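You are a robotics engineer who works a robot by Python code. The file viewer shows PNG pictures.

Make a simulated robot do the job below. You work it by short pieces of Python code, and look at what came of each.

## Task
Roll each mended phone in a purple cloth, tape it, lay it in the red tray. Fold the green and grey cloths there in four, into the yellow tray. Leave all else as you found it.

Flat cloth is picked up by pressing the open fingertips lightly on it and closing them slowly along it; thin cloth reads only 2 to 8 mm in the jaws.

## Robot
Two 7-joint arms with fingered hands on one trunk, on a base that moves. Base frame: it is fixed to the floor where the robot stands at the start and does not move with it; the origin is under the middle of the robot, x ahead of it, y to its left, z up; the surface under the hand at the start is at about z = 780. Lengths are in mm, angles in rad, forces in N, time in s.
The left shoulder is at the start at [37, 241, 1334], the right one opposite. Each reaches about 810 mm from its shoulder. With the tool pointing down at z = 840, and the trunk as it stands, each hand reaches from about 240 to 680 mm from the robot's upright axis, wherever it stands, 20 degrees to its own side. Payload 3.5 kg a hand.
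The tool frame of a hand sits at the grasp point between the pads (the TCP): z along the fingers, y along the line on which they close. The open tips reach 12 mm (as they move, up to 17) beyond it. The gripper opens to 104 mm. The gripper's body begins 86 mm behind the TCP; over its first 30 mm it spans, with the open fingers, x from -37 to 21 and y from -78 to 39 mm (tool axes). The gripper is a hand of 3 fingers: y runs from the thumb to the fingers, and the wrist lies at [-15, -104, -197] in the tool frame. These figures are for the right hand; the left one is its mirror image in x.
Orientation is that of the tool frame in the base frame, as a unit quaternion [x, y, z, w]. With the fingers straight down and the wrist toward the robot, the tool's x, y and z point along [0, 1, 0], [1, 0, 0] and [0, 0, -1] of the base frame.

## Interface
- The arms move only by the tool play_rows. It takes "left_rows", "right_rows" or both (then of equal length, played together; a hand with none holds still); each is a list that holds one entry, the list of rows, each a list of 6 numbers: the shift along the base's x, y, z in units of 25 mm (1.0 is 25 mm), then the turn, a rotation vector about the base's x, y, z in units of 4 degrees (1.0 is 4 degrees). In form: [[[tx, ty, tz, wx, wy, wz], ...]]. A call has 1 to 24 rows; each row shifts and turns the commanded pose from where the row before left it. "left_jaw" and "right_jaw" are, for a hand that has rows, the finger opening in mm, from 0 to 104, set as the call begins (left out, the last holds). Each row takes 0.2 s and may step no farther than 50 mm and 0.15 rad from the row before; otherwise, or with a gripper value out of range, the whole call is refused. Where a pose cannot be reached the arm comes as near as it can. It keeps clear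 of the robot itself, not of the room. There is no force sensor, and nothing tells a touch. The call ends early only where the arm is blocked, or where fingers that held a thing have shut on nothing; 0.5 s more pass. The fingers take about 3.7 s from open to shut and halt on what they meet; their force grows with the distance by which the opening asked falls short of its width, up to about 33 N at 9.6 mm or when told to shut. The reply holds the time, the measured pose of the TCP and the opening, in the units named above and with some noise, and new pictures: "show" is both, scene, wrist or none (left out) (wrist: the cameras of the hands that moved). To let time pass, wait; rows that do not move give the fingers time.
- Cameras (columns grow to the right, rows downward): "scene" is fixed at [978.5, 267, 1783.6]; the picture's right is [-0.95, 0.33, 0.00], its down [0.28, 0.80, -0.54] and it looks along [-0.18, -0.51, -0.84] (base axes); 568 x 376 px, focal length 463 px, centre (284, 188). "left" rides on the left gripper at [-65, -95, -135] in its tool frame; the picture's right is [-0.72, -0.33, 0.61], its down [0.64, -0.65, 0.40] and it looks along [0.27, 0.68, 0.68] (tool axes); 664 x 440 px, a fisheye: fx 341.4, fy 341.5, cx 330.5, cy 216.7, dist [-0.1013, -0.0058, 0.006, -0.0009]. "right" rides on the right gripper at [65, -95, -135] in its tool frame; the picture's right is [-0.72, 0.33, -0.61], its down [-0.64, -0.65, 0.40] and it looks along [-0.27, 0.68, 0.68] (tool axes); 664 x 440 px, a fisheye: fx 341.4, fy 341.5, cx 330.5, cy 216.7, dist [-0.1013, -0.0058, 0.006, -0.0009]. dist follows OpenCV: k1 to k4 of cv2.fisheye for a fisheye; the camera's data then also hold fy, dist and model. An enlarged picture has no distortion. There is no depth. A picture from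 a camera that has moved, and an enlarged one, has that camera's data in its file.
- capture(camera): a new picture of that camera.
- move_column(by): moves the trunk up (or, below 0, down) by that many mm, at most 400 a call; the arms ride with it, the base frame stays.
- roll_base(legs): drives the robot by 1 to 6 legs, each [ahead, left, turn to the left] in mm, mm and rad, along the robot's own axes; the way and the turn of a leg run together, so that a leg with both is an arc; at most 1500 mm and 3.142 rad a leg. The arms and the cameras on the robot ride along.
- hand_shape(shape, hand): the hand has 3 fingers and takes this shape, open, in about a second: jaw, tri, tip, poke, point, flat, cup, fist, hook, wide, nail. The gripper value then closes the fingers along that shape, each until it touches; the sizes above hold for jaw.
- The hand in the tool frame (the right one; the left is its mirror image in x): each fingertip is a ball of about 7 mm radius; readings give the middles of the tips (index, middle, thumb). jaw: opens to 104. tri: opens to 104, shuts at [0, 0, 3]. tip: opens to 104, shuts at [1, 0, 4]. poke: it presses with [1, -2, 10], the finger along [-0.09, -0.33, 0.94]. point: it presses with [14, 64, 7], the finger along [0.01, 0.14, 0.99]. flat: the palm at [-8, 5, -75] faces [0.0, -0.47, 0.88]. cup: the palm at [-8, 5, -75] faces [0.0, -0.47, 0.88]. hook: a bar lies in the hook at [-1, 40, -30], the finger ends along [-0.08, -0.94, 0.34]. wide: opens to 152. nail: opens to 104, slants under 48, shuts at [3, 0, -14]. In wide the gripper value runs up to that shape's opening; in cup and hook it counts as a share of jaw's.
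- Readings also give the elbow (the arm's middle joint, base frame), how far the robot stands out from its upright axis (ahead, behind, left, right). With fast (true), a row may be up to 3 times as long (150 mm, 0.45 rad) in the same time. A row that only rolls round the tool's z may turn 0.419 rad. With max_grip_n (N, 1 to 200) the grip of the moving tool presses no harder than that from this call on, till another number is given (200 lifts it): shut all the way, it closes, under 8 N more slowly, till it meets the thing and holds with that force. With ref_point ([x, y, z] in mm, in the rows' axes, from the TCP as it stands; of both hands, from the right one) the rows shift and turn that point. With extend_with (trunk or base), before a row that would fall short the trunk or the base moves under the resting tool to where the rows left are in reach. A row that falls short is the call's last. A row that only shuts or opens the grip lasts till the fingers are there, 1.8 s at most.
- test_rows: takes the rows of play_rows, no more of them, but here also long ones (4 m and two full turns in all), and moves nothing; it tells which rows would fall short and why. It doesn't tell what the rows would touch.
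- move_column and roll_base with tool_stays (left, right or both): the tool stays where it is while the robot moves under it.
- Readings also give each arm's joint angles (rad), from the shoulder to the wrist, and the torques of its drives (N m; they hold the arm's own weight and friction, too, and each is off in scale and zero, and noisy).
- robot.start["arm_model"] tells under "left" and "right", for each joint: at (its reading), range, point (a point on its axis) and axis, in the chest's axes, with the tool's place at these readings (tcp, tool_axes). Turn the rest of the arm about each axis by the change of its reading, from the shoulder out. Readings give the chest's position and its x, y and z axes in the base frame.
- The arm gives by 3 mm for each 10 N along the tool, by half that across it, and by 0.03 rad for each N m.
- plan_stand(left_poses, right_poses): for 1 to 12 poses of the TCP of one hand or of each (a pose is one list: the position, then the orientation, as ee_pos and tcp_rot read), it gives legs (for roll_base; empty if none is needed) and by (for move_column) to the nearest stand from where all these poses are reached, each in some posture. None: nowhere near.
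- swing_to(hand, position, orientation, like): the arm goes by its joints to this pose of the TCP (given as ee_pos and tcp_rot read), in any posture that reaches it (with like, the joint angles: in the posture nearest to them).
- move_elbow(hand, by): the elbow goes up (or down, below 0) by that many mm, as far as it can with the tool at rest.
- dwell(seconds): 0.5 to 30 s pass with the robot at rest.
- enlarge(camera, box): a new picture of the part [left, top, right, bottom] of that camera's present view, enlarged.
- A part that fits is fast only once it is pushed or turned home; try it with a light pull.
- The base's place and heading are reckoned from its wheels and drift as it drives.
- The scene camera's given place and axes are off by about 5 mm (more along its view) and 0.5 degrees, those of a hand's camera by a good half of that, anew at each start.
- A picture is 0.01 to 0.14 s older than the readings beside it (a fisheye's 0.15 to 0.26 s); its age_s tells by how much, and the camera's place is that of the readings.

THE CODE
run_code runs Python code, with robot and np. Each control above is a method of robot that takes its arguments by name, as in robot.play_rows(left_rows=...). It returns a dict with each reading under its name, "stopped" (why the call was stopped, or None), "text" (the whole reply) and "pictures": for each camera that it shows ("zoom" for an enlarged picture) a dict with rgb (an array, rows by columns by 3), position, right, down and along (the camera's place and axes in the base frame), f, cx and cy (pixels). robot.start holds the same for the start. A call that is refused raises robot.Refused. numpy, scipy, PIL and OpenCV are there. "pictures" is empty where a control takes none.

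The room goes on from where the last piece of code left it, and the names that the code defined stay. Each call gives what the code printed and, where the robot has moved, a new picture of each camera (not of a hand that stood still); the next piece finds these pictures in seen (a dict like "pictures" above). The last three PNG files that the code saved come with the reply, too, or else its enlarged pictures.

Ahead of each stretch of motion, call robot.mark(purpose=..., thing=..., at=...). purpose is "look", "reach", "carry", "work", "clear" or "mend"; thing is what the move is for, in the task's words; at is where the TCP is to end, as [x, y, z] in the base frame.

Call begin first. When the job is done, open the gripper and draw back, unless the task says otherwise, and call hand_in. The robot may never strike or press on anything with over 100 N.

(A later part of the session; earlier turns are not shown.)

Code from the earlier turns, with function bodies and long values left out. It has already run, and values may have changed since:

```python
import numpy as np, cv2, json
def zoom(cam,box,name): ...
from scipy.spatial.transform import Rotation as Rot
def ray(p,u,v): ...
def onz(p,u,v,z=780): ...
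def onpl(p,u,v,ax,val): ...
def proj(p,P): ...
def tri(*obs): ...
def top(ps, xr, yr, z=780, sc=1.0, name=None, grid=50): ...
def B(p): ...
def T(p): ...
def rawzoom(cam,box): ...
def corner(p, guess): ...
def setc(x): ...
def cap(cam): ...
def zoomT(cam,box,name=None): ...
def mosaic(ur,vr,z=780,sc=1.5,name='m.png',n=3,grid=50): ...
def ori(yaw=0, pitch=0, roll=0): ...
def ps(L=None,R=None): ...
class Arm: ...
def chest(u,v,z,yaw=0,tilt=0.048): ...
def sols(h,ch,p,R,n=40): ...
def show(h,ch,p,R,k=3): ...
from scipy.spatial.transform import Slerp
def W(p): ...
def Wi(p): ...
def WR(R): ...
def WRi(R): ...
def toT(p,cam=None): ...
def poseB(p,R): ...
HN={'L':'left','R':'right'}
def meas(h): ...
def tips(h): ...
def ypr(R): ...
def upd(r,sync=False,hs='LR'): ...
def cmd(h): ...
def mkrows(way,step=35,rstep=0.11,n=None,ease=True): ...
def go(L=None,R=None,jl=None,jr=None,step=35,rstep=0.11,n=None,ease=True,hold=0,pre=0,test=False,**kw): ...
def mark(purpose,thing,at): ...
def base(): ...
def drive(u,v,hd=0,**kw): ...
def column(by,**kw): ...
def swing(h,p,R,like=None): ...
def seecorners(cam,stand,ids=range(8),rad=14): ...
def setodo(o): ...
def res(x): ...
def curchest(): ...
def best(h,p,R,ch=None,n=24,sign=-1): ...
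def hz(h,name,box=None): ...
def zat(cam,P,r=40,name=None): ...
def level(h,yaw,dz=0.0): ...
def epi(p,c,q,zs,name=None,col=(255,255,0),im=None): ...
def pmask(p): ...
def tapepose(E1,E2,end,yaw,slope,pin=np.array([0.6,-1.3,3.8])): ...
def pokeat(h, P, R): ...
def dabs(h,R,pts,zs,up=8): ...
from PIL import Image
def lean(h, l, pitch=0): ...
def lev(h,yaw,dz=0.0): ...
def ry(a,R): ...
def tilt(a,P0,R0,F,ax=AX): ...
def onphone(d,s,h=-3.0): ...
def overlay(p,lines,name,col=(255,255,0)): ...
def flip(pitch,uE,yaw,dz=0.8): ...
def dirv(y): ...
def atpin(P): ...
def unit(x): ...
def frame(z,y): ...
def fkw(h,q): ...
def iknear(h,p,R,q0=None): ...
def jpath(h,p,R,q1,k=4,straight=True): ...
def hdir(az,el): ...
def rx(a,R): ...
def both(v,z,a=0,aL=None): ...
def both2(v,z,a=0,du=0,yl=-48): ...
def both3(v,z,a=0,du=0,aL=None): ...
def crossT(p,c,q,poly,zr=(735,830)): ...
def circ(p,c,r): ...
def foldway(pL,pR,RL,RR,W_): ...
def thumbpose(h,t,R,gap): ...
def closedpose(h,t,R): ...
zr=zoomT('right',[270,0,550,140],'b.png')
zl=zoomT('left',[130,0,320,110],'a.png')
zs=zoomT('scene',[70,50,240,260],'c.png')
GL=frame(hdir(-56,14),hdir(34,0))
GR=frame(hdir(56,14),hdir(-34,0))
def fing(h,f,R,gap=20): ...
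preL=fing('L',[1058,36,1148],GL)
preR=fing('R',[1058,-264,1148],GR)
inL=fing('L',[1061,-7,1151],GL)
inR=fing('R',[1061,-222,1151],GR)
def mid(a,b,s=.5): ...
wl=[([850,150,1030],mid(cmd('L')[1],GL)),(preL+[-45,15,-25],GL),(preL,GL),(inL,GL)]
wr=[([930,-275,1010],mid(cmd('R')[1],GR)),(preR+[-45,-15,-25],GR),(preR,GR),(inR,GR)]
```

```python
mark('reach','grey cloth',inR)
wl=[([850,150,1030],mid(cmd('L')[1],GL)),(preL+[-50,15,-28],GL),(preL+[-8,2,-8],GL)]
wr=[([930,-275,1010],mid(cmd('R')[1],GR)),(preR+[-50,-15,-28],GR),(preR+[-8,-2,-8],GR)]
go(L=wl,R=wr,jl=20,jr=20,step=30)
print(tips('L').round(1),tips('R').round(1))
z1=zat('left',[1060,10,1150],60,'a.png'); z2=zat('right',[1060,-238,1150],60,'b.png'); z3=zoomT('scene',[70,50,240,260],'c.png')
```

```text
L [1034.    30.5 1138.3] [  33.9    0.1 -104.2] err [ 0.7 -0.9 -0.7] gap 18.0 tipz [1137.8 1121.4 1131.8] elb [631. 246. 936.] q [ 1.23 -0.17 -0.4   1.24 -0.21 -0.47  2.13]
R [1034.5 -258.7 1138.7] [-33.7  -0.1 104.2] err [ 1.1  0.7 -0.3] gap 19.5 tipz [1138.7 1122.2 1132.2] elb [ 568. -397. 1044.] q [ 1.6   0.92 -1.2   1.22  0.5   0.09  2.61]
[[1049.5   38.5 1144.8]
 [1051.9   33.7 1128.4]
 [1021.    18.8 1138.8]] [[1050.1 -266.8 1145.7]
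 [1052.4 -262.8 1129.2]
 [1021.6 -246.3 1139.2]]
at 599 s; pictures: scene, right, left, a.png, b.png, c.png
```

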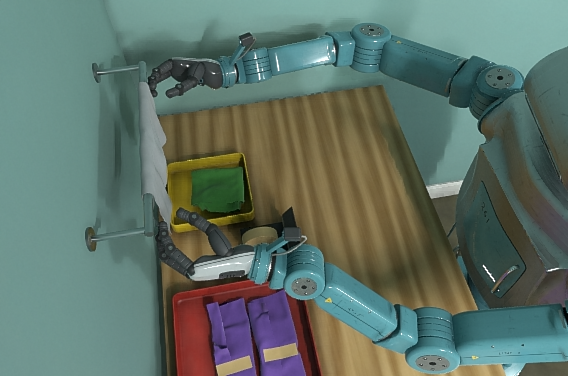

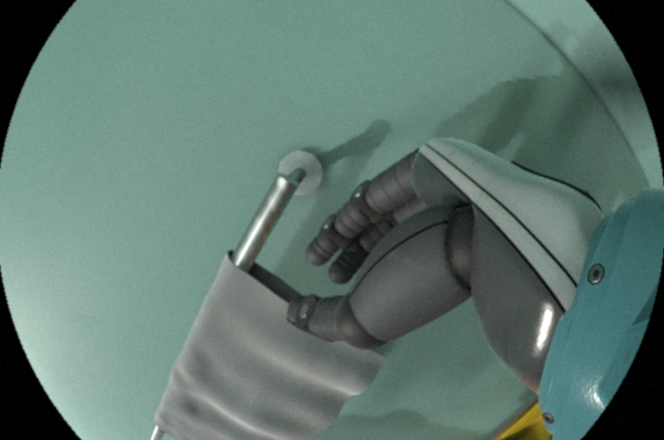

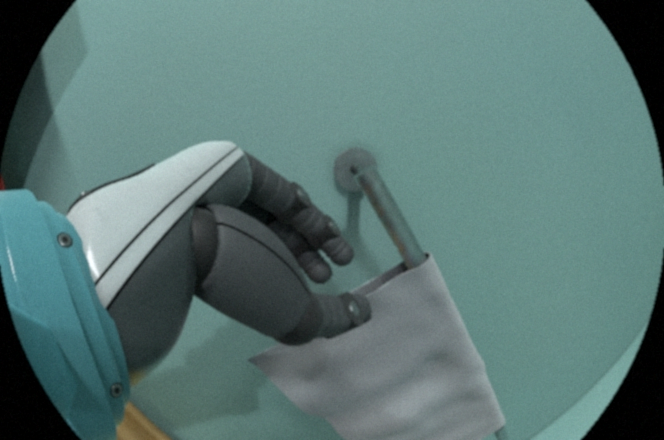

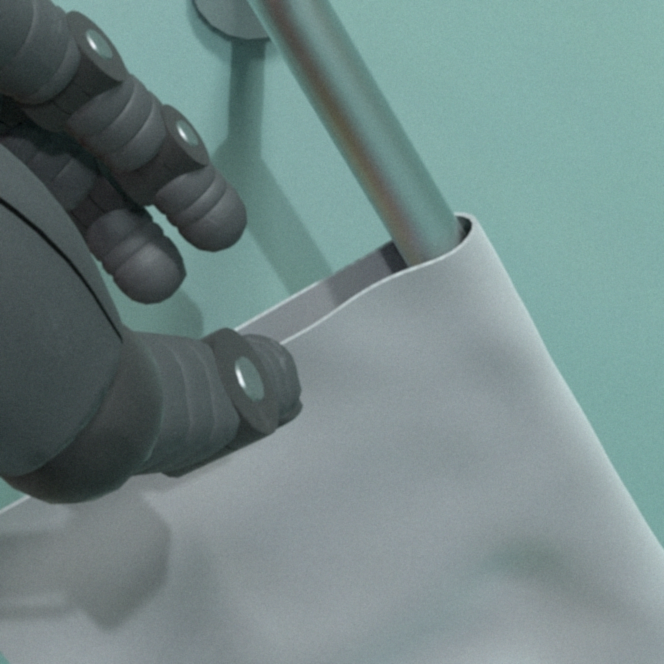

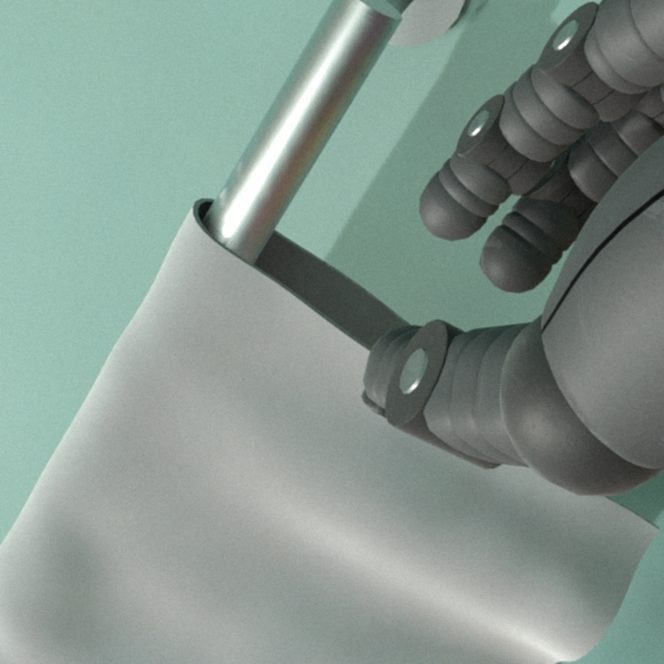

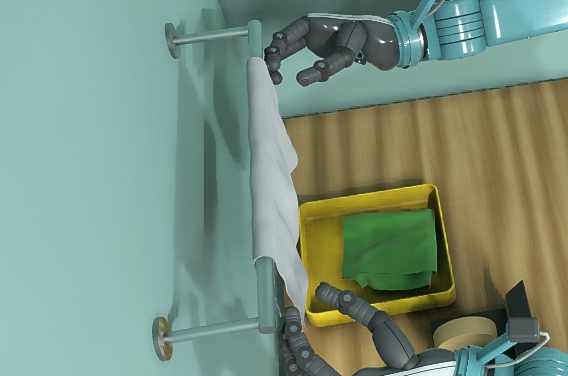

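```python
def plane(p,a,b):
    o,d1=ray(p,*a); _,d2=ray(p,*b); n=unit(np.cross(d1,d2)); return o,n
def railfit(planes,v):
    A=[];b=[]
    for o,n in planes: A.append([n[0],n[2]]); b.append(n@o-n[1]*v)
    return np.linalg.lstsq(np.array(A),np.array(b),rcond=None)[0].round(1)
# centre lines of the bare rail in each picture
PL=[plane(z1,(292,0),(428,245)),plane(zl,(215,448),(290,388)),plane(z3,(267,325),(264,265))]
PR=[plane(z2,(368,12),(240,230)),plane(zr,(420,362),(512,386)),plane(z3,(254,24),(256,55))]
print('left',railfit(PL[:2],20),railfit([PL[0],PL[2]],20),railfit(PL,20)); print('right',railfit(PR[:2],-250),railfit([PR[0],PR[2]],-250),railfit(PR,-250))
l=cap('left'); print('FBL',tri((l,248,358),(zl,471,543)))
print('FBR',tri((z2,659,527),(zr,303,507)))
def onv(p,x,y,v):
    o,d=ray(p,x,y); return (o+d*(v-o[1])/d[1]).round(1)
for v in (3,6,9):
    print(v,'front',[onv(z1,*c,v)[[0,2]].tolist() for c in [(440,258),(385,280),(330,316),(285,342)]],'back',[onv(z1,*c,v)[[0,2]].tolist() for c in [(390,243),(330,276),(240,327)]])
for v in (-230,-234,-238):
    print(v,'front',[onv(z2,*c,v)[[0,2]].tolist() for c in [(225,247),(300,298),(365,348)]],'back',[onv(z2,*c,v)[[0,2]].tolist() for c in [(277,231),(345,274),(410,324)]])
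```

```text
left [1059.9 1178.4] [1063.2 1178.6] [1063. 1179.]
right [1051.4 1178.5] [1060.5 1179. ] [1058.8 1181.1]
FBL (array([1054. ,    3.6, 1049.4]), [1.0, 1.0])
FBR (array([1051.1, -227.3, 1069.6]), [1.0, 1.0])
3 front [[1054.5, 1178.3], [1058.3, 1166.4], [1056.8, 1152.7], [1056.9, 1141.7]] back [[1072.1, 1171.6], [1073.1, 1156.3], [1074.0, 1132.6]]
6 front [[1048.8, 1178.0], [1052.5, 1166.4], [1051.1, 1153.1], [1051.2, 1142.5]] back [[1065.9, 1171.5], [1066.9, 1156.6], [1067.7, 1133.6]]
9 front [[1043.1, 1177.6], [1046.7, 1166.4], [1045.3, 1153.6], [1045.4, 1143.3]] back [[1059.6, 1171.3], [1060.6, 1157.0], [1061.5, 1134.7]]
-230 front [[1058.7, 1179.7], [1055.9, 1160.7], [1051.5, 1144.0]] back [[1077.3, 1172.6], [1075.9, 1154.1], [1070.7, 1135.8]]
-234 front [[1051.3, 1179.2], [1048.6, 1161.0], [1044.4, 1145.0]] back [[1069.1, 1172.4], [1067.8, 1154.6], [1062.8, 1137.1]]
-238 front [[1043.9, 1178.7], [1041.4, 1161.3], [1037.3, 1146.0]] back [[1061.0, 1172.2], [1059.7, 1155.2], [1055.0, 1138.4]]
at 599 s; pictures: none, as the robot has not moved
```

```python
def tcp_for(h,f):
    t=tips(h); return np.array(f,float)-((t[0]+t[1])/2-cmd(h)[0])
aL=tcp_for('L',[1060.5,20,1150]); bL=tcp_for('L',[1060.5,-6,1150]); aR=tcp_for('R',[1057.5,-249,1150]); bR=tcp_for('R',[1057.5,-222,1150])
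if go(L=[(aL,GL),(bL,GL)],R=[(aR,GR),(bR,GR)],test=True,step=9):
    go(L=[(aL,GL),(bL,GL)],R=[(aR,GR),(bR,GR)],step=9)
    print(tips('L').round(1),tips('R').round(1))
    z1=zat('left',[1060,0,1150],50,'a.png'); z2=zat('right',[1060,-228,1150],50,'b.png'); z3=zoomT('scene',[70,50,240,260],'c.png')
```

```text
8 rows: every row is in reach
L [1043.9  -10.7 1151.1] [  34.    -0.  -104.2] err [ 0.8 -0.1 -1.3] gap 18.0 tipz [1150.6 1134.2 1144.6] elb [646. 236. 973.] q [ 1.37 -0.19 -0.56  1.06 -0.4  -0.47  2.48]
R [1040.  -216.8 1150.6] [-33.9  -0.2 104.1] err [ 0.4 -0.2 -1. ] gap 19.5 tipz [1150.6 1134.  1144.1] elb [ 582. -383. 1034.] q [ 1.56  0.85 -1.08  1.28  0.47 -0.04  2.57]
[[1059.4   -2.7 1157.6]
 [1061.7   -7.5 1141.2]
 [1030.9  -22.4 1151.6]] [[1055.7 -225.  1157.6]
 [1057.9 -221.  1141. ]
 [1027.2 -204.4 1151.1]]
at 602 s; pictures: scene, right, left, a.png, b.png, c.png
```

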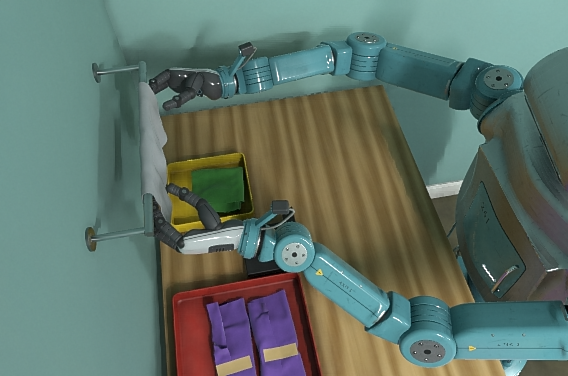

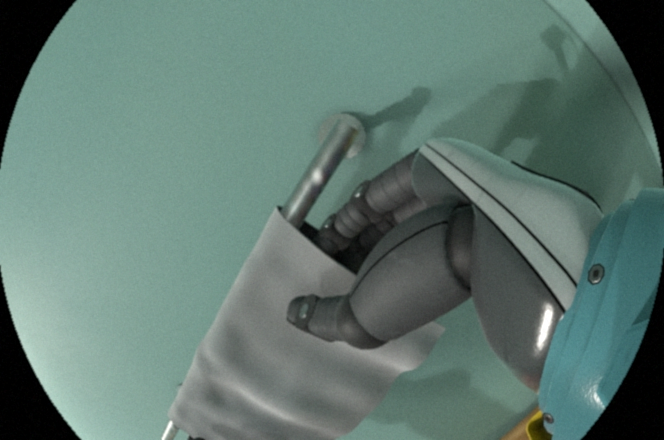

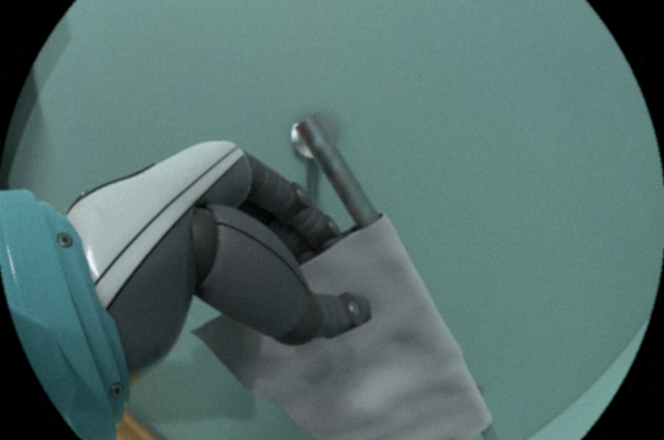

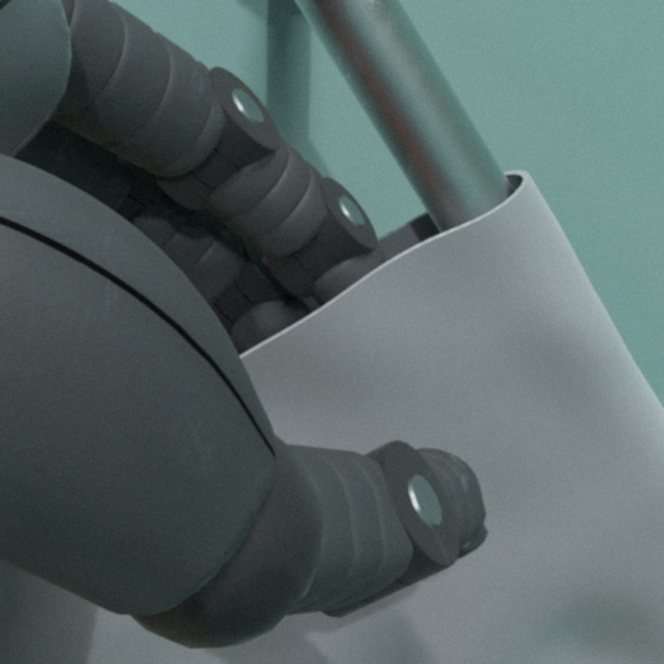

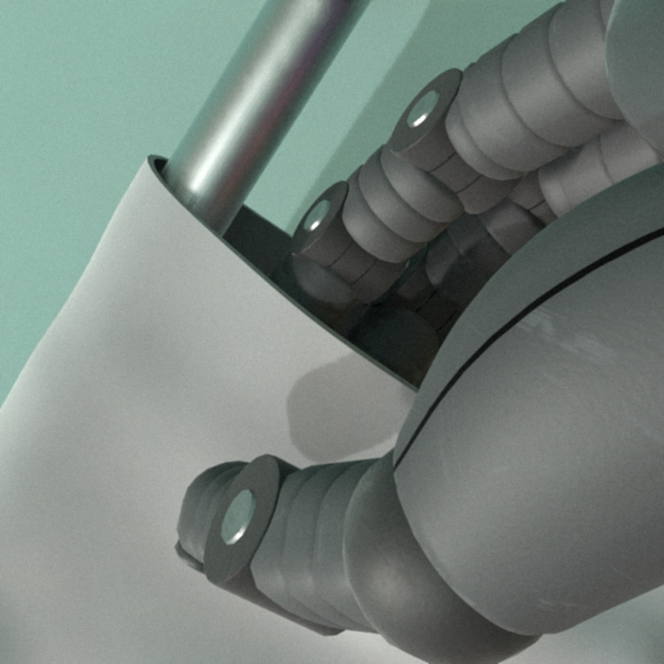

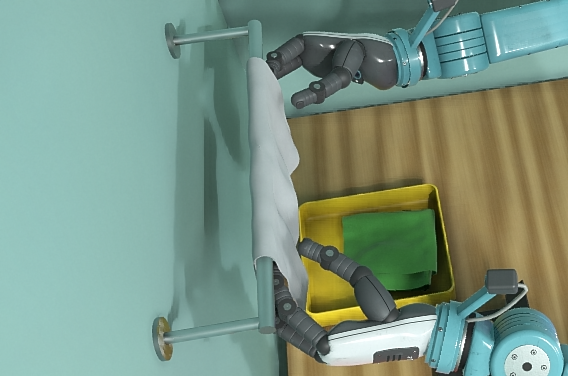

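```python
pl,_=cmd('L'); pr,_=cmd('R')
go(L=[(pl+[4,0,0],GL)],R=[(pr+[4,0,0],GR)],n=3,jl=0,jr=0,hold=3,max_grip_n=15)
mark('work','grey cloth',pr+[4,0,-21])
go(R=[(pr+[4,0,-21],GR)],n=4)
print(tips('L').round(1),tips('R').round(1))
z1=zat('left',[1055,-10,1115],85,'a.png'); z2=zat('right',[1055,-218,1115],85,'b.png'); z3=zoomT('scene',[70,50,240,260],'c.png')
```

```text
L [1048.1  -11.4 1151.5] [  33.9   -0.  -104.2] err [ 1.  -0.7 -0.9] gap 0.0 tipz [1151.6 1135.9 1144.8] elb [652. 244. 983.] q [ 1.42 -0.16 -0.64  1.02 -0.42 -0.47  2.6 ]
R [1044.4 -217.1 1151.2] [-33.9  -0.2 104.1] err [ 0.8 -0.5 -0.4] gap 0.0 tipz [1146.9 1134.1 1143.4] elb [ 586. -379. 1038.] q [ 1.58  0.84 -1.11  1.25  0.47 -0.03  2.57]
R [1044.5 -217.1 1129.8] [-33.9  -0.2 104.1] err [ 0.9 -0.5 -0.8] gap 0.0 tipz [1125.5 1112.7 1122. ] elb [ 585. -377. 1021.] q [ 1.5   0.82 -1.03  1.25  0.45 -0.01  2.54]
[[1051.5  -12.2 1158.6]
 [1054.3  -15.4 1142.9]
 [1043.9  -19.3 1151.8]] [[1048.8 -216.1 1132.5]
 [1049.7 -212.6 1119.7]
 [1041.6 -210.1 1129. ]]
at 605 s; pictures: scene, right, left, a.png, b.png, c.png
```

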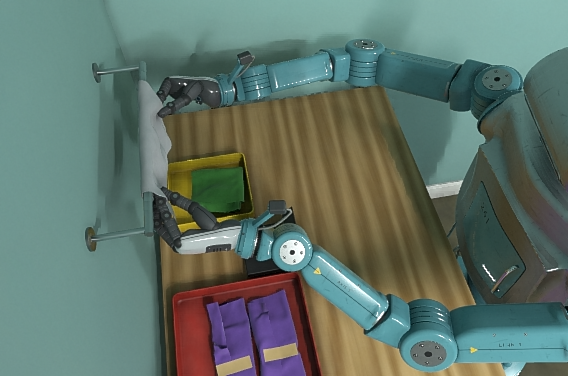

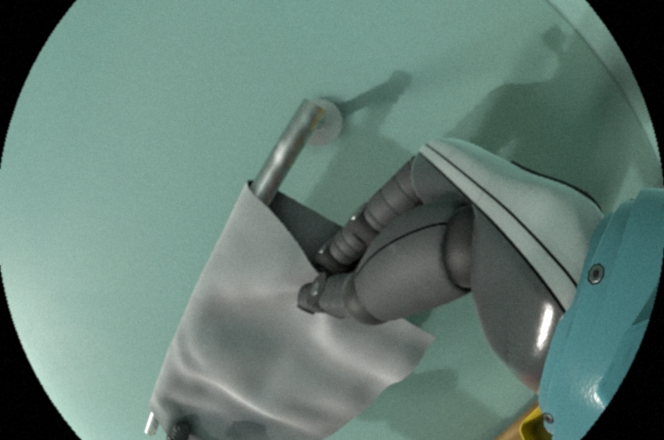

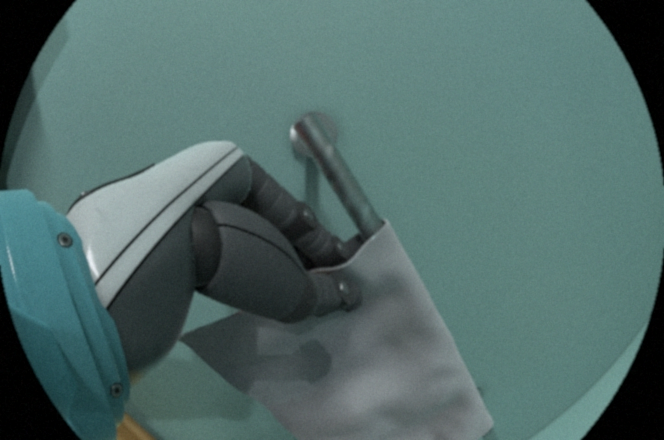

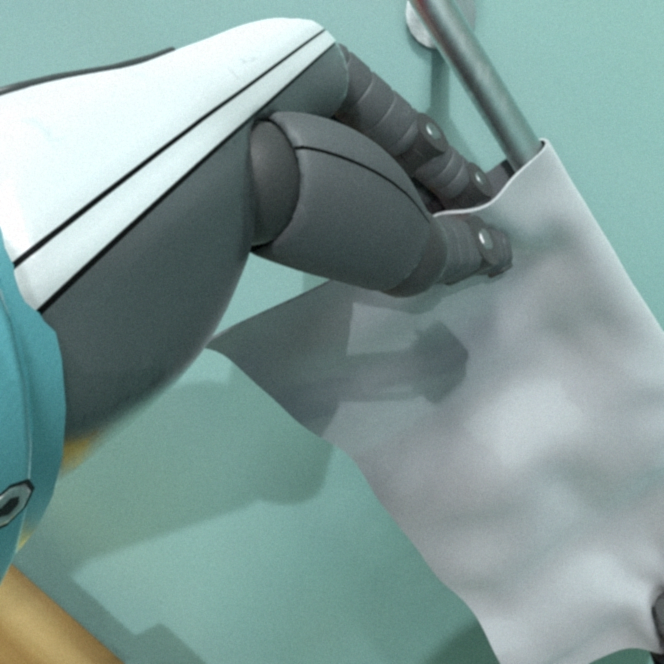

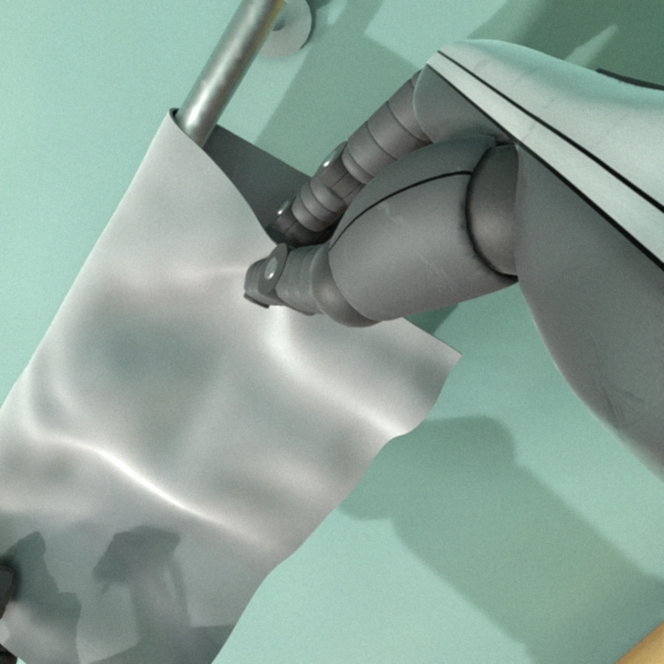

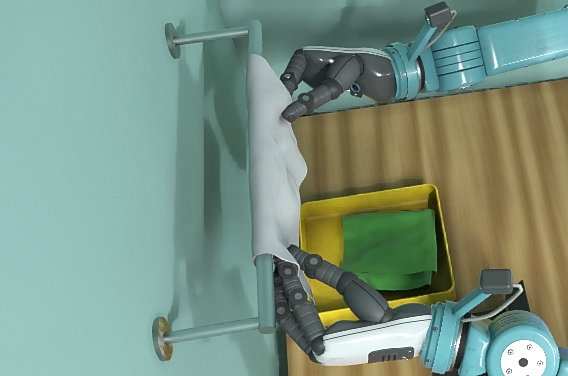

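```python
mark('reach','grey cloth',pr+[2,2,0])
go(R=[(pr+[1,1,-20],GR),(pr+[1,2,0],GR)],n=4,jr=17,pre=3)
print(tips('R').round(1))
z2=zat('right',[1055,-218,1115],85,'b.png'); z3=zoomT('scene',[70,50,240,260],'c.png'); z1=zat('left',[1055,-120,1100],125,'a.png')
```

```text
R [1041.  -215.  1150.6] [-33.9  -0.2 104.1] err [ 0.4 -0.4 -1. ] gap 18.0 tipz [1150.7 1133.3 1144.3] elb [ 584. -380. 1034.] q [ 1.56  0.84 -1.08  1.27  0.48 -0.04  2.55]
[[1056.1 -222.2 1157.7]
 [1058.  -217.5 1140.3]
 [1028.4 -202.7 1151.3]]
at 608 s; pictures: scene, right, b.png, c.png, a.png
```

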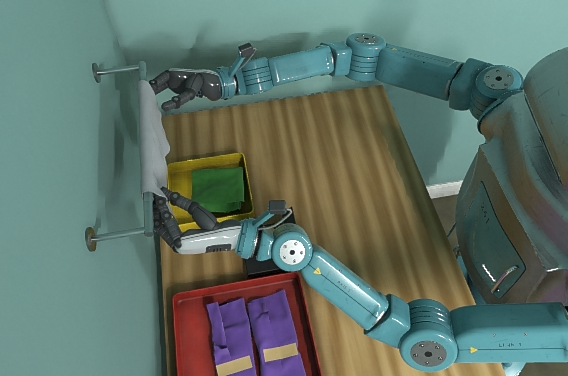

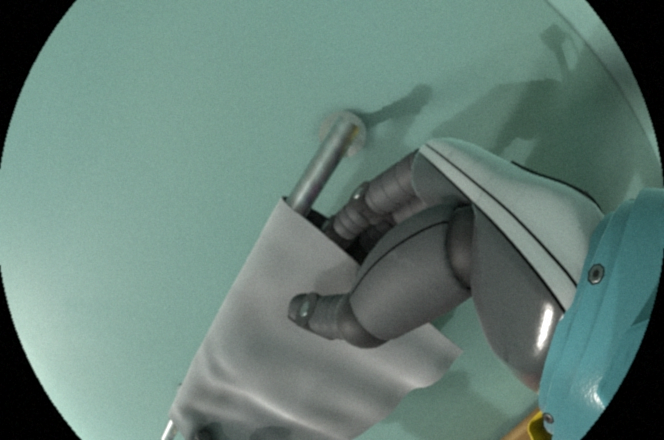

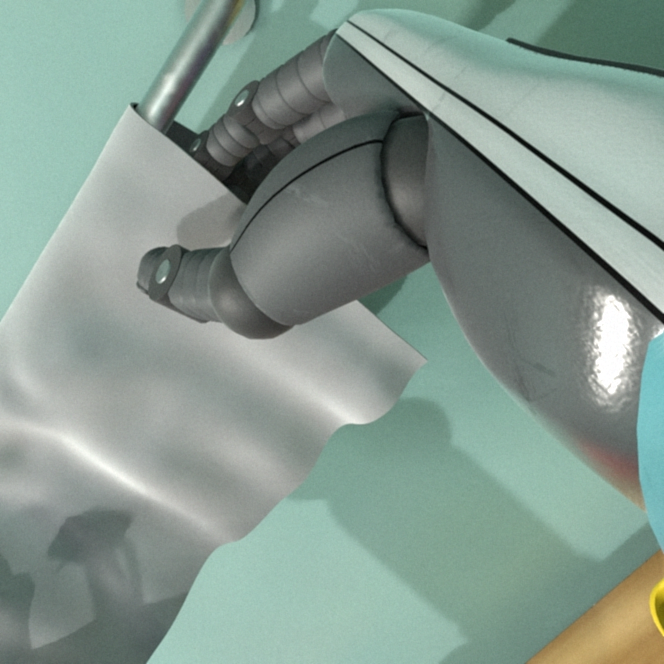

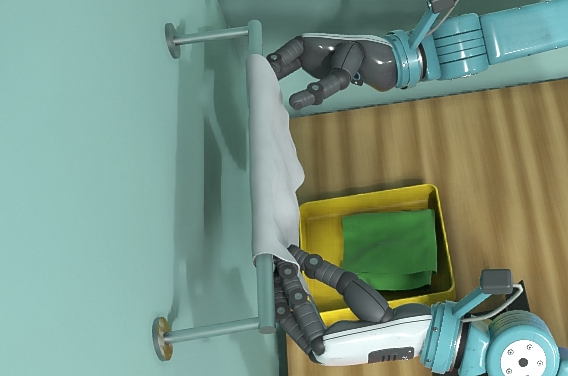

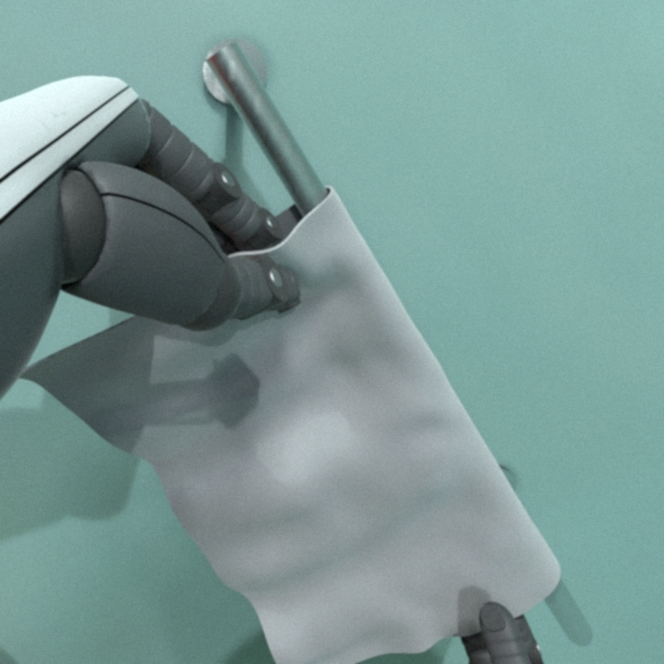

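```python
pr,_=cmd('R')
go(R=[(pr+[3,0,0],GR)],n=2,jr=0,hold=3,max_grip_n=15)
l=cap('left'); r_=cap('right'); Image.fromarray(np.vstack([l['rgb'],r_['rgb']])).save('a.png')
pl,_=cmd('L'); pr,_=cmd('R')
GL2=frame(hdir(-62,0),hdir(28,22)); GR2=frame(hdir(62,0),hdir(-28,22))
D=[(-28,0,0),(-75,0,18),(-150,15,22),(-230,45,0)]
wl=[(pl+d+[0,1,0],R_) for d,R_ in zip(np.array(D,float),[GL,GL,mid(GL,GL2),GL2])]; wr=[(pr+d-[0,1,0],R_) for d,R_ in zip(np.array(D,float),[GR,GR,mid(GR,GR2),GR2])]
go(L=wl,R=wr,test=True,step=18)
```

```text
R [1044.  -214.6 1151.1] [-33.9  -0.2 104.1] err [ 0.4 -0.  -0.5] gap 0.0 tipz [1152.2 1134.4 1144.4] elb [ 586. -379. 1036.] q [ 1.57  0.84 -1.09  1.25  0.49 -0.04  2.55]
16 rows: every row is in reach
at 610 s; pictures: scene, right, a.png
```

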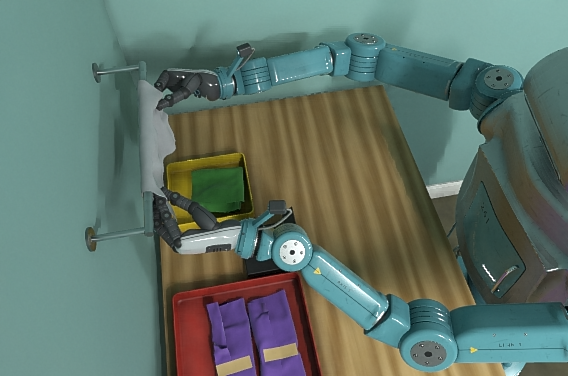

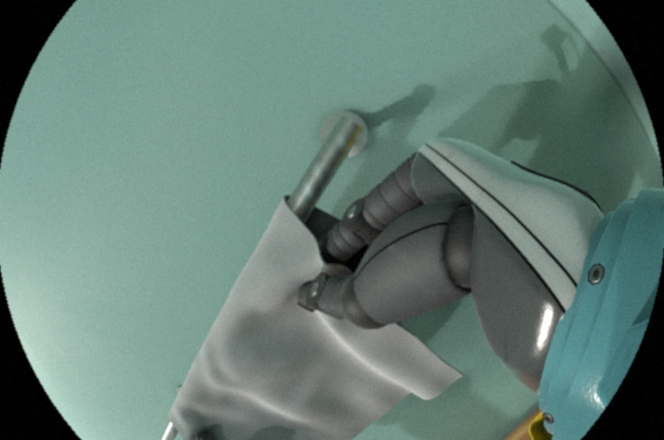

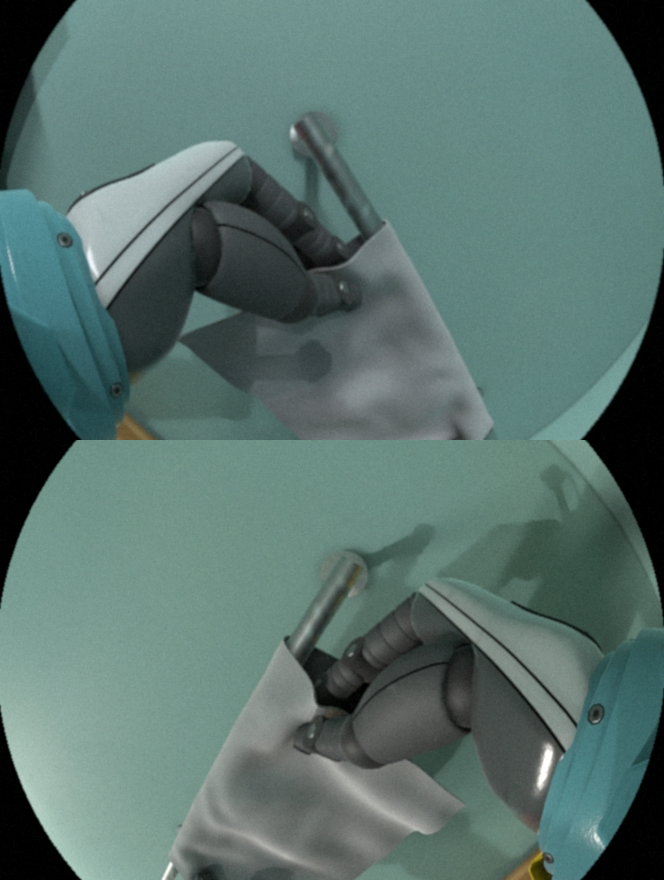

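```python
z2=zoomT('right',[270,220,390,340],'b.png'); z1=zoomT('left',[274,220,394,340],'a.png'); z3=zat('scene',[1048,-215,1150],35,'c.png')
```

```text
at 611 s; pictures: b.png, a.png, c.png
```

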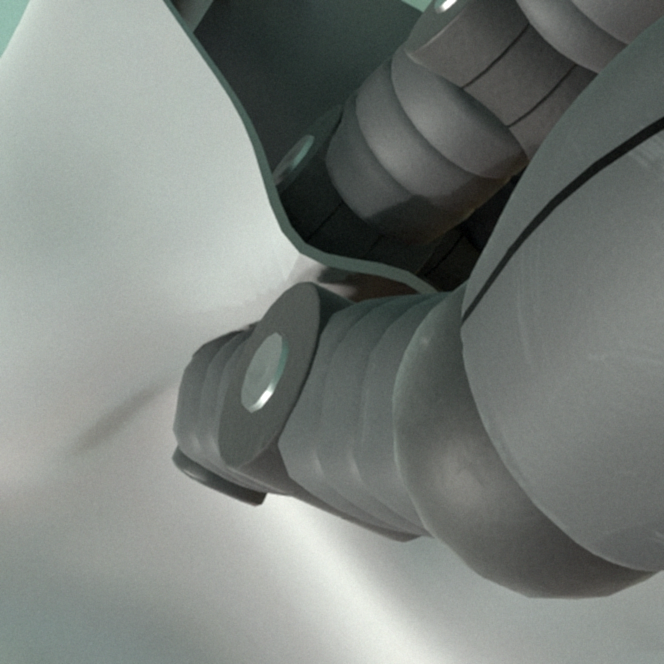

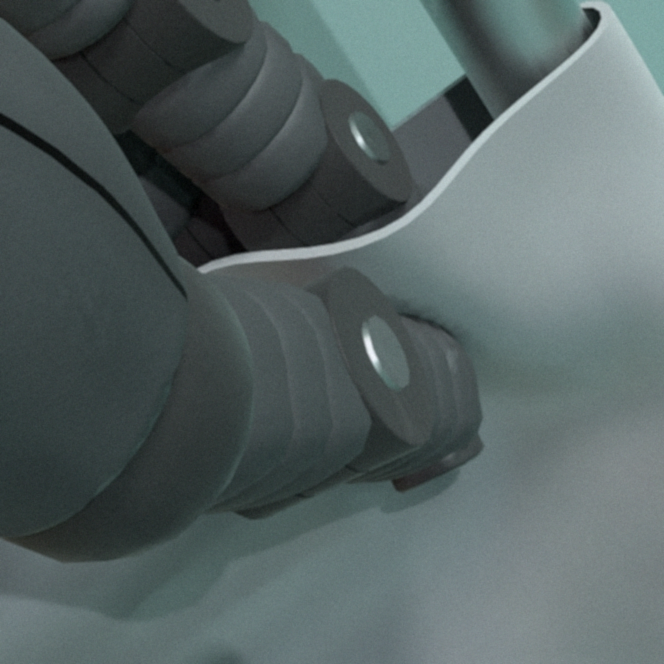

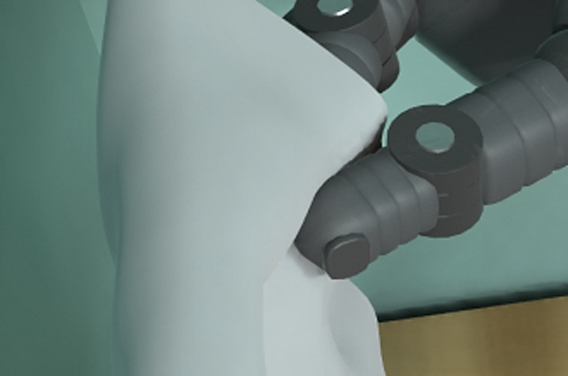

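```python
mark('carry','grey cloth',wr[-1][0])
go(L=wl,R=wr,step=18,hold=2)
z3=zat('scene',[820,-68,1100],150,'c.png')
```

```text
L [ 817.7   34.8 1151.3] [ 27.9  22.  -89.9] err [ 0.5 -0.5 -1.1] gap 0.0 tipz [1151.  1136.1 1140.7] elb [631. 406. 955.] q [ 1.32  0.41 -0.98  2.22 -0.16 -1.1   2.31]
R [ 814.3 -170.7 1151. ] [-28.1  22.1  90.1] err [ 0.8 -0.1 -0.6] gap 0.0 tipz [1147.1 1133.4 1138.7] elb [ 426. -462. 1019.] q [ 0.68  1.33 -0.25  2.25  0.14 -0.27  2.57]
at 615 s; pictures: scene, right, left, c.png
```

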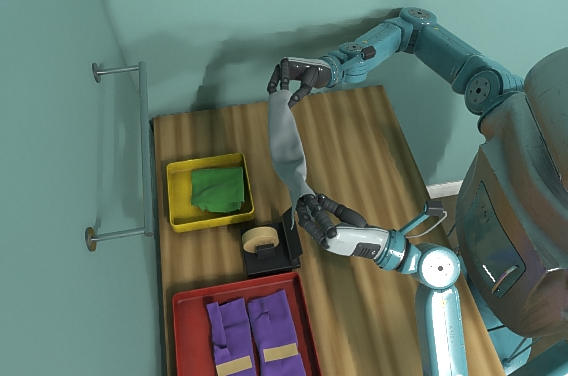

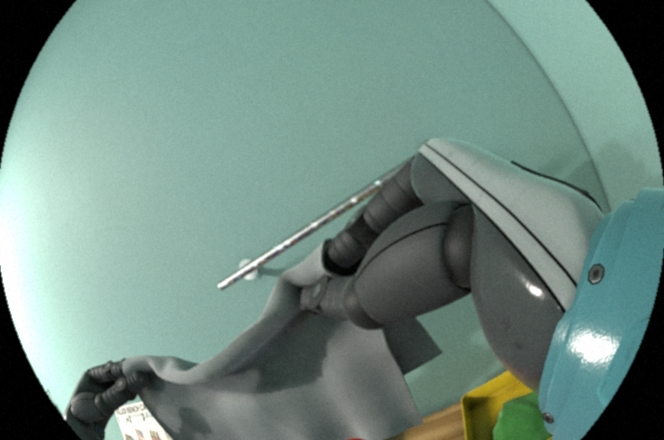

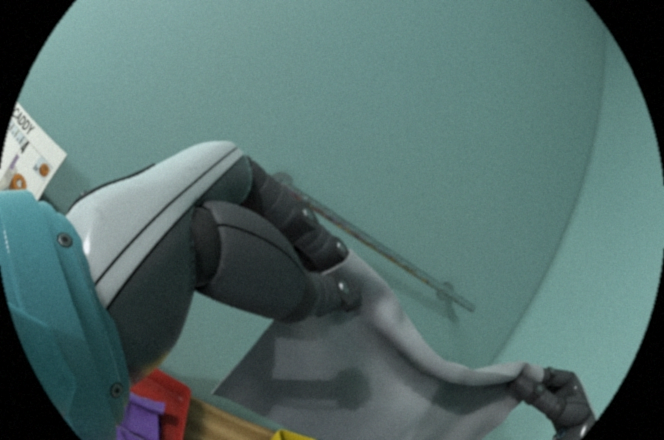

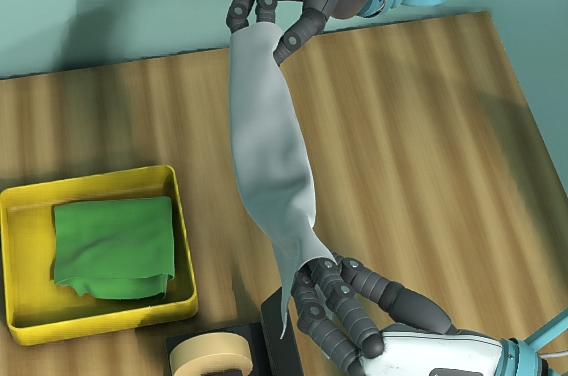

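```python
mark('carry','grey cloth',[545,-128,805])
drive(147,72,0)
column(170,tool_stays='both')
z3=zat('scene',[700,-68,1100],150,'c.png')
```

```text
L [ 704.3   37.6 1151.8] [ 28.1  22.1 -90. ] err [0. 0. 0.] gap 0.0 tipz [1151.5 1136.6 1141.2] elb [516. 409. 955.] q [ 1.32  0.41 -0.98  2.22 -0.16 -1.1   2.31]
R [ 700.6 -168.  1151.5] [-28.   22.3  90.2] err [0. 0. 0.] gap 0.0 tipz [1147.6 1133.9 1139.2] elb [ 314. -461. 1019.] q [ 0.68  1.33 -0.24  2.25  0.14 -0.27  2.57]
base [147.302  71.755  -0.002] chest [ 237.   71. 1083.] [0.9595, -0.1383, -0.2456]
L [ 704.3   37.6 1150.8] [ 28.1  22.  -89.9] err [0. 0. 0.] gap 0.0 tipz [1150.5 1135.6 1140.2] elb [ 399.  408. 1043.] q [ 0.8   0.41 -1.05  1.87 -0.76 -0.65  2.68]
R [ 700.4 -167.7 1150.5] [-27.9  22.1  90.1] err [0. 0. 0.] gap 0.0 tipz [1146.6 1132.9 1138.2] elb [ 267. -392. 1058.] q [ 0.29  0.86 -0.26  1.9  -0.19  0.06  2.35]
chest [ 181.   71. 1254.] [0.9856, -0.142, -0.0919] [-347.0, 407.0]
at 620 s; pictures: scene, right, left, c.png
```

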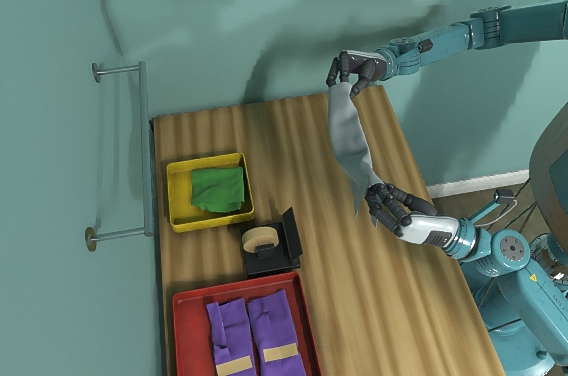

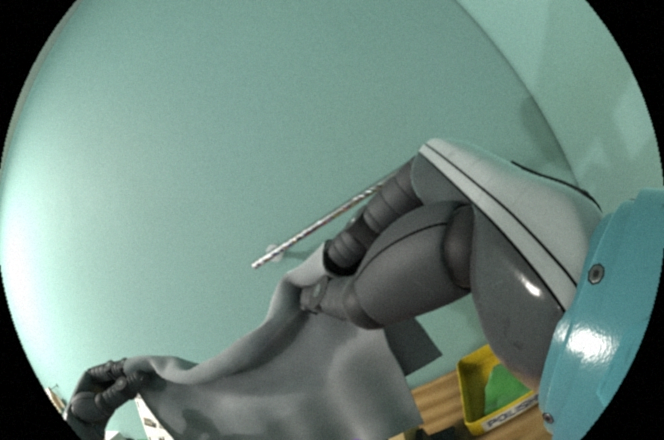

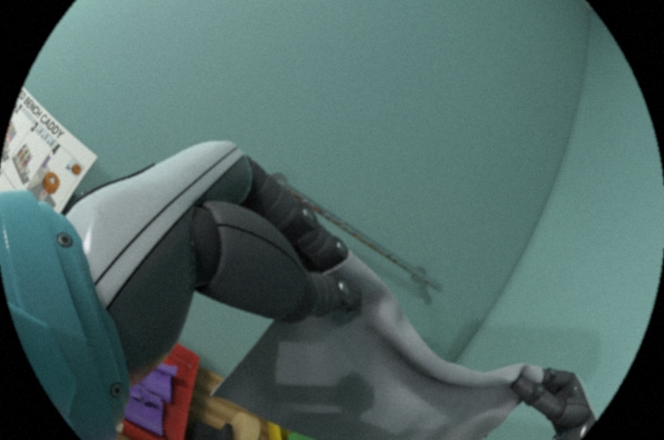

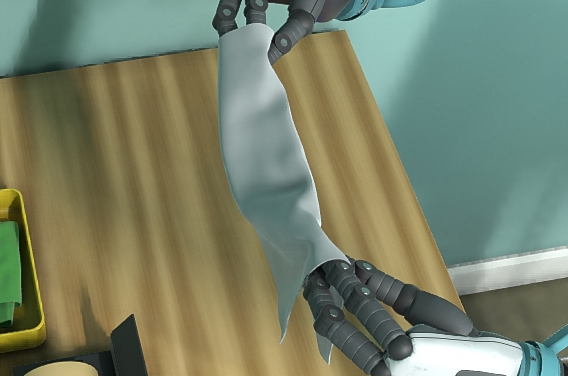

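```python
EL=ori(-70,70); ER=ori(70,70)
def pair(u,z,RL_,RR_,vc=-25,sp=210): return (np.array([u+1.5,vc+sp/2,z]),RL_),(np.array([u-1.5,vc-sp/2,z]),RR_)
GLc,GRc=cmd('L')[1],cmd('R')[1]
W_=[pair(690,1040,mid(GLc,EL,.5),mid(GRc,ER,.5),-42,208),pair(672,925,EL,ER),pair(645,885,EL,ER),pair(598,858,EL,ER),pair(555,830,EL,ER)]
wl=[w[0] for w in W_]; wr=[w[1] for w in W_]
go(L=wl,R=wr,test=True,step=26,rstep=.1)
for h,w in (('L',wl),('R',wr)):
    print(h); 
    for x in sols(HN[h],curchest(),*w[-1],24)[::3]: print(round(x[0],2),x[1].round(2),x[2].round())
```

```text
21 rows: every row is in reach
L
0.81 [ 0.53  0.41 -1.25  0.97  0.18  1.11  0.44] [331. 407. 995.]
0.69 [ 0.33  0.29 -0.73  0.97 -0.38  1.13  0.71] [291. 379. 970.]
0.47 [ 0.21  0.07 -0.21  0.97  2.19 -1.3  -2.21] [266. 326. 956.]
0.38 [ 0.2  -0.02 -0.03  0.97 -1.14  1.38  0.98] [263. 304. 955.]
0.16 [ 0.25 -0.24  0.43  0.97 -1.58  1.62  1.03] [273. 251. 964.]
R
0.44 [ 0.48  0.59 -0.99  0.68 -0.02  1.56  0.69] [ 314. -318. 1014.]
0.43 [ 0.4   0.54 -0.7   0.68 -0.27  1.58  0.78] [ 303. -308. 1003.]
0.34 [ 0.33  0.38 -0.16  0.68  2.38 -1.67 -2.21] [ 293. -278.  984.]
0.17 [ 0.35  0.2   0.37  0.68  1.87 -1.83 -2.1 ] [ 300. -241.  975.]
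at 621 s; pictures: scene
```

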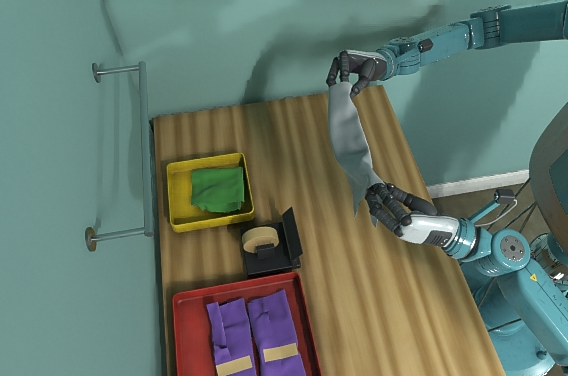

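```python
EL=ori(-82,60); ER=ori(82,60)
EL2=ori(-84,54); ER2=ori(84,54)
W_=[pair(685,1040,mid(GLc,EL,.55),mid(GRc,ER,.55),-42,208),pair(662,925,EL,ER),pair(638,885,EL,ER),pair(590,852,EL,ER),pair(556,822,EL2,ER2),pair(540,808,EL2,ER2)]
wl=[w[0] for w in W_]; wr=[w[1] for w in W_]
if go(L=wl,R=wr,test=True,step=24,rstep=.09):
    mark('carry','grey cloth',wr[-1][0])
    go(L=wl[:2],R=wr[:2],step=24,rstep=.09,hold=2)
    z3=zat('scene',[665,-25,880],135,'c.png'); z1=zat('left',[665,55,890],75,'a.png'); z2=zat('right',[665,-105,890],75,'b.png')
```

```text
25 rows: every row is in reach
L [663.3  80.  925.5] [-81.9  60.1  -0. ] err [-0.2  0.   0.5] gap 0.0 tipz [918.5 918.7 911. ] elb [ 384.  352. 1012.] q [ 0.65  0.18 -0.43  0.9  -1.    1.24  1.33]
R [ 660.4 -129.6  925.7] [81.9 60.1  0.2] err [-0.1  0.4  0.7] gap 0.0 tipz [919.  918.  911.4] elb [ 404. -289. 1061.] q [ 0.82  0.45 -0.53  0.5  -0.73  1.66  1.18]
at 625 s; pictures: scene, right, left, c.png, a.png, b.png
```

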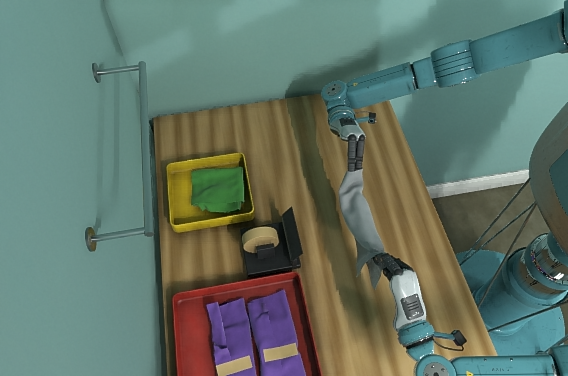

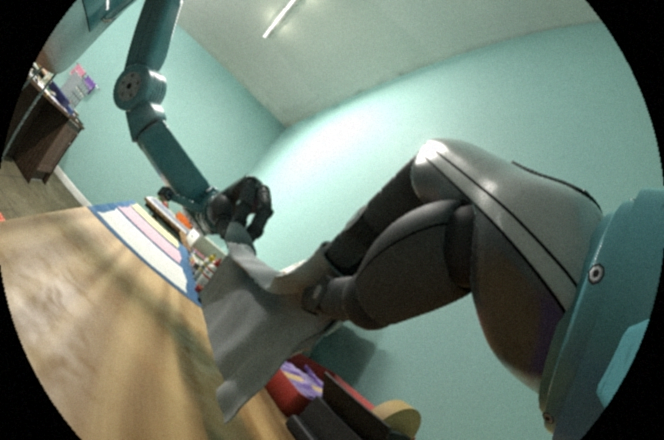

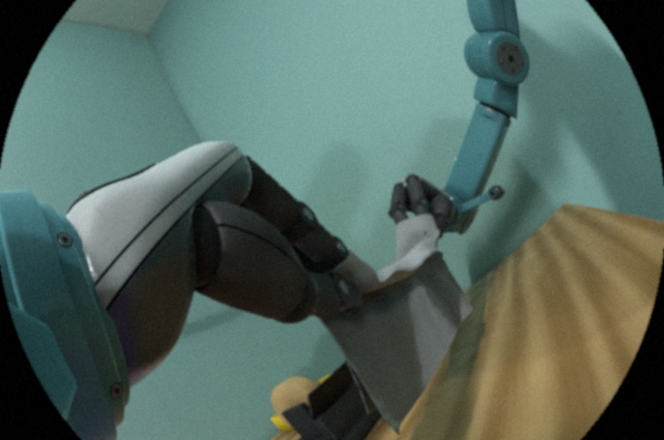

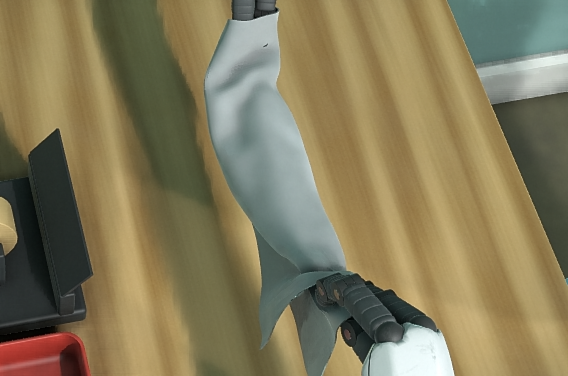

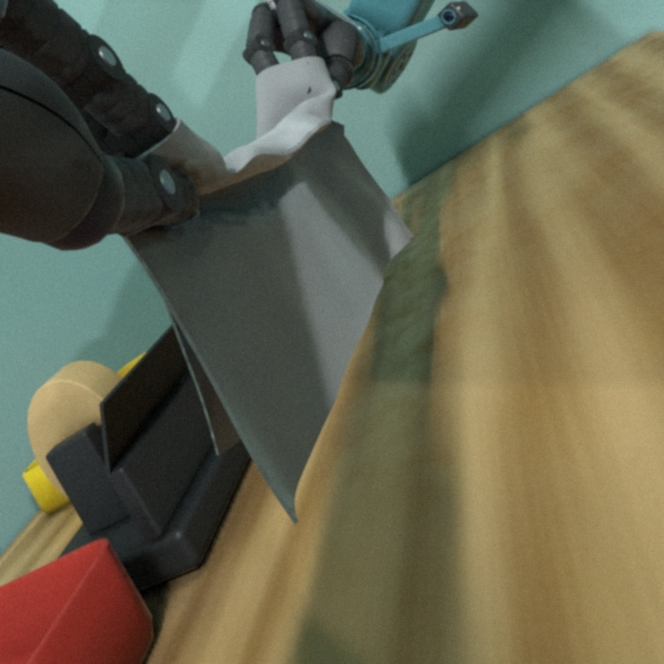

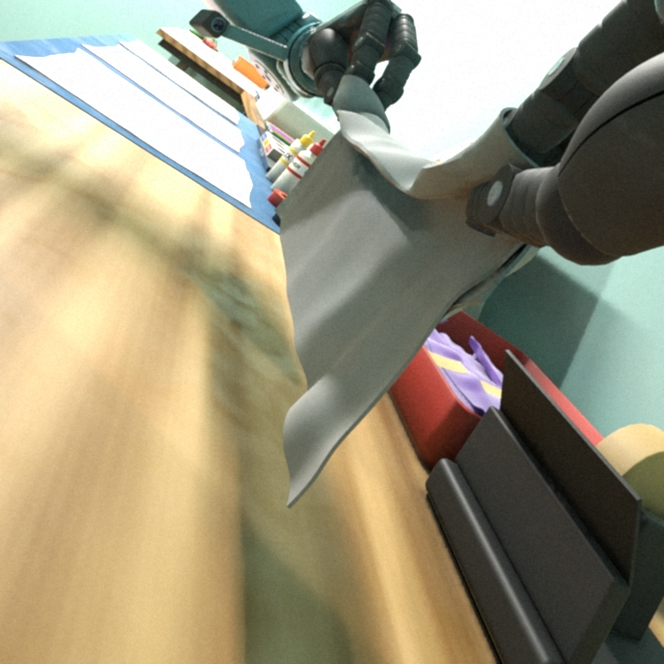

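```python
print(tri((z1,296,522),(z3,323,378)),tri((z1,217,454),(z3,262,348)))
go(L=wl[2:],R=wr[2:],step=16,rstep=.09)
ps_=mosaic((470,730),(-190,140),785,2.5,'m.png',grid=50); z1=zat('left',[570,55,795],65,'a.png'); z2=zat('right',[570,-105,795],65,'b.png')
```

```text
(array([672.1, 104.9, 842.3]), [3.6, 3.6]) (array([706.8,  76.6, 849.9]), [1.2, 1.2])
L [541.6  79.4 808.4] [-83.9  54.    0.1] err [ 0.1 -0.6  0.4] gap 0.0 tipz [800.9 801.1 794. ] elb [293. 366. 968.] q [ 0.31  0.22 -0.46  1.07 -1.08  1.2   1.16]
R [ 538.9 -129.9  808.5] [83.9 54.1  0.1] err [0.4 0.1 0.5] gap 0.0 tipz [799.8 800.4 794.3] elb [ 311. -315. 1010.] q [ 0.43  0.55 -0.54  0.78 -0.75  1.56  0.99]
at 629 s; pictures: scene, right, left, m.png, a.png, b.png
```

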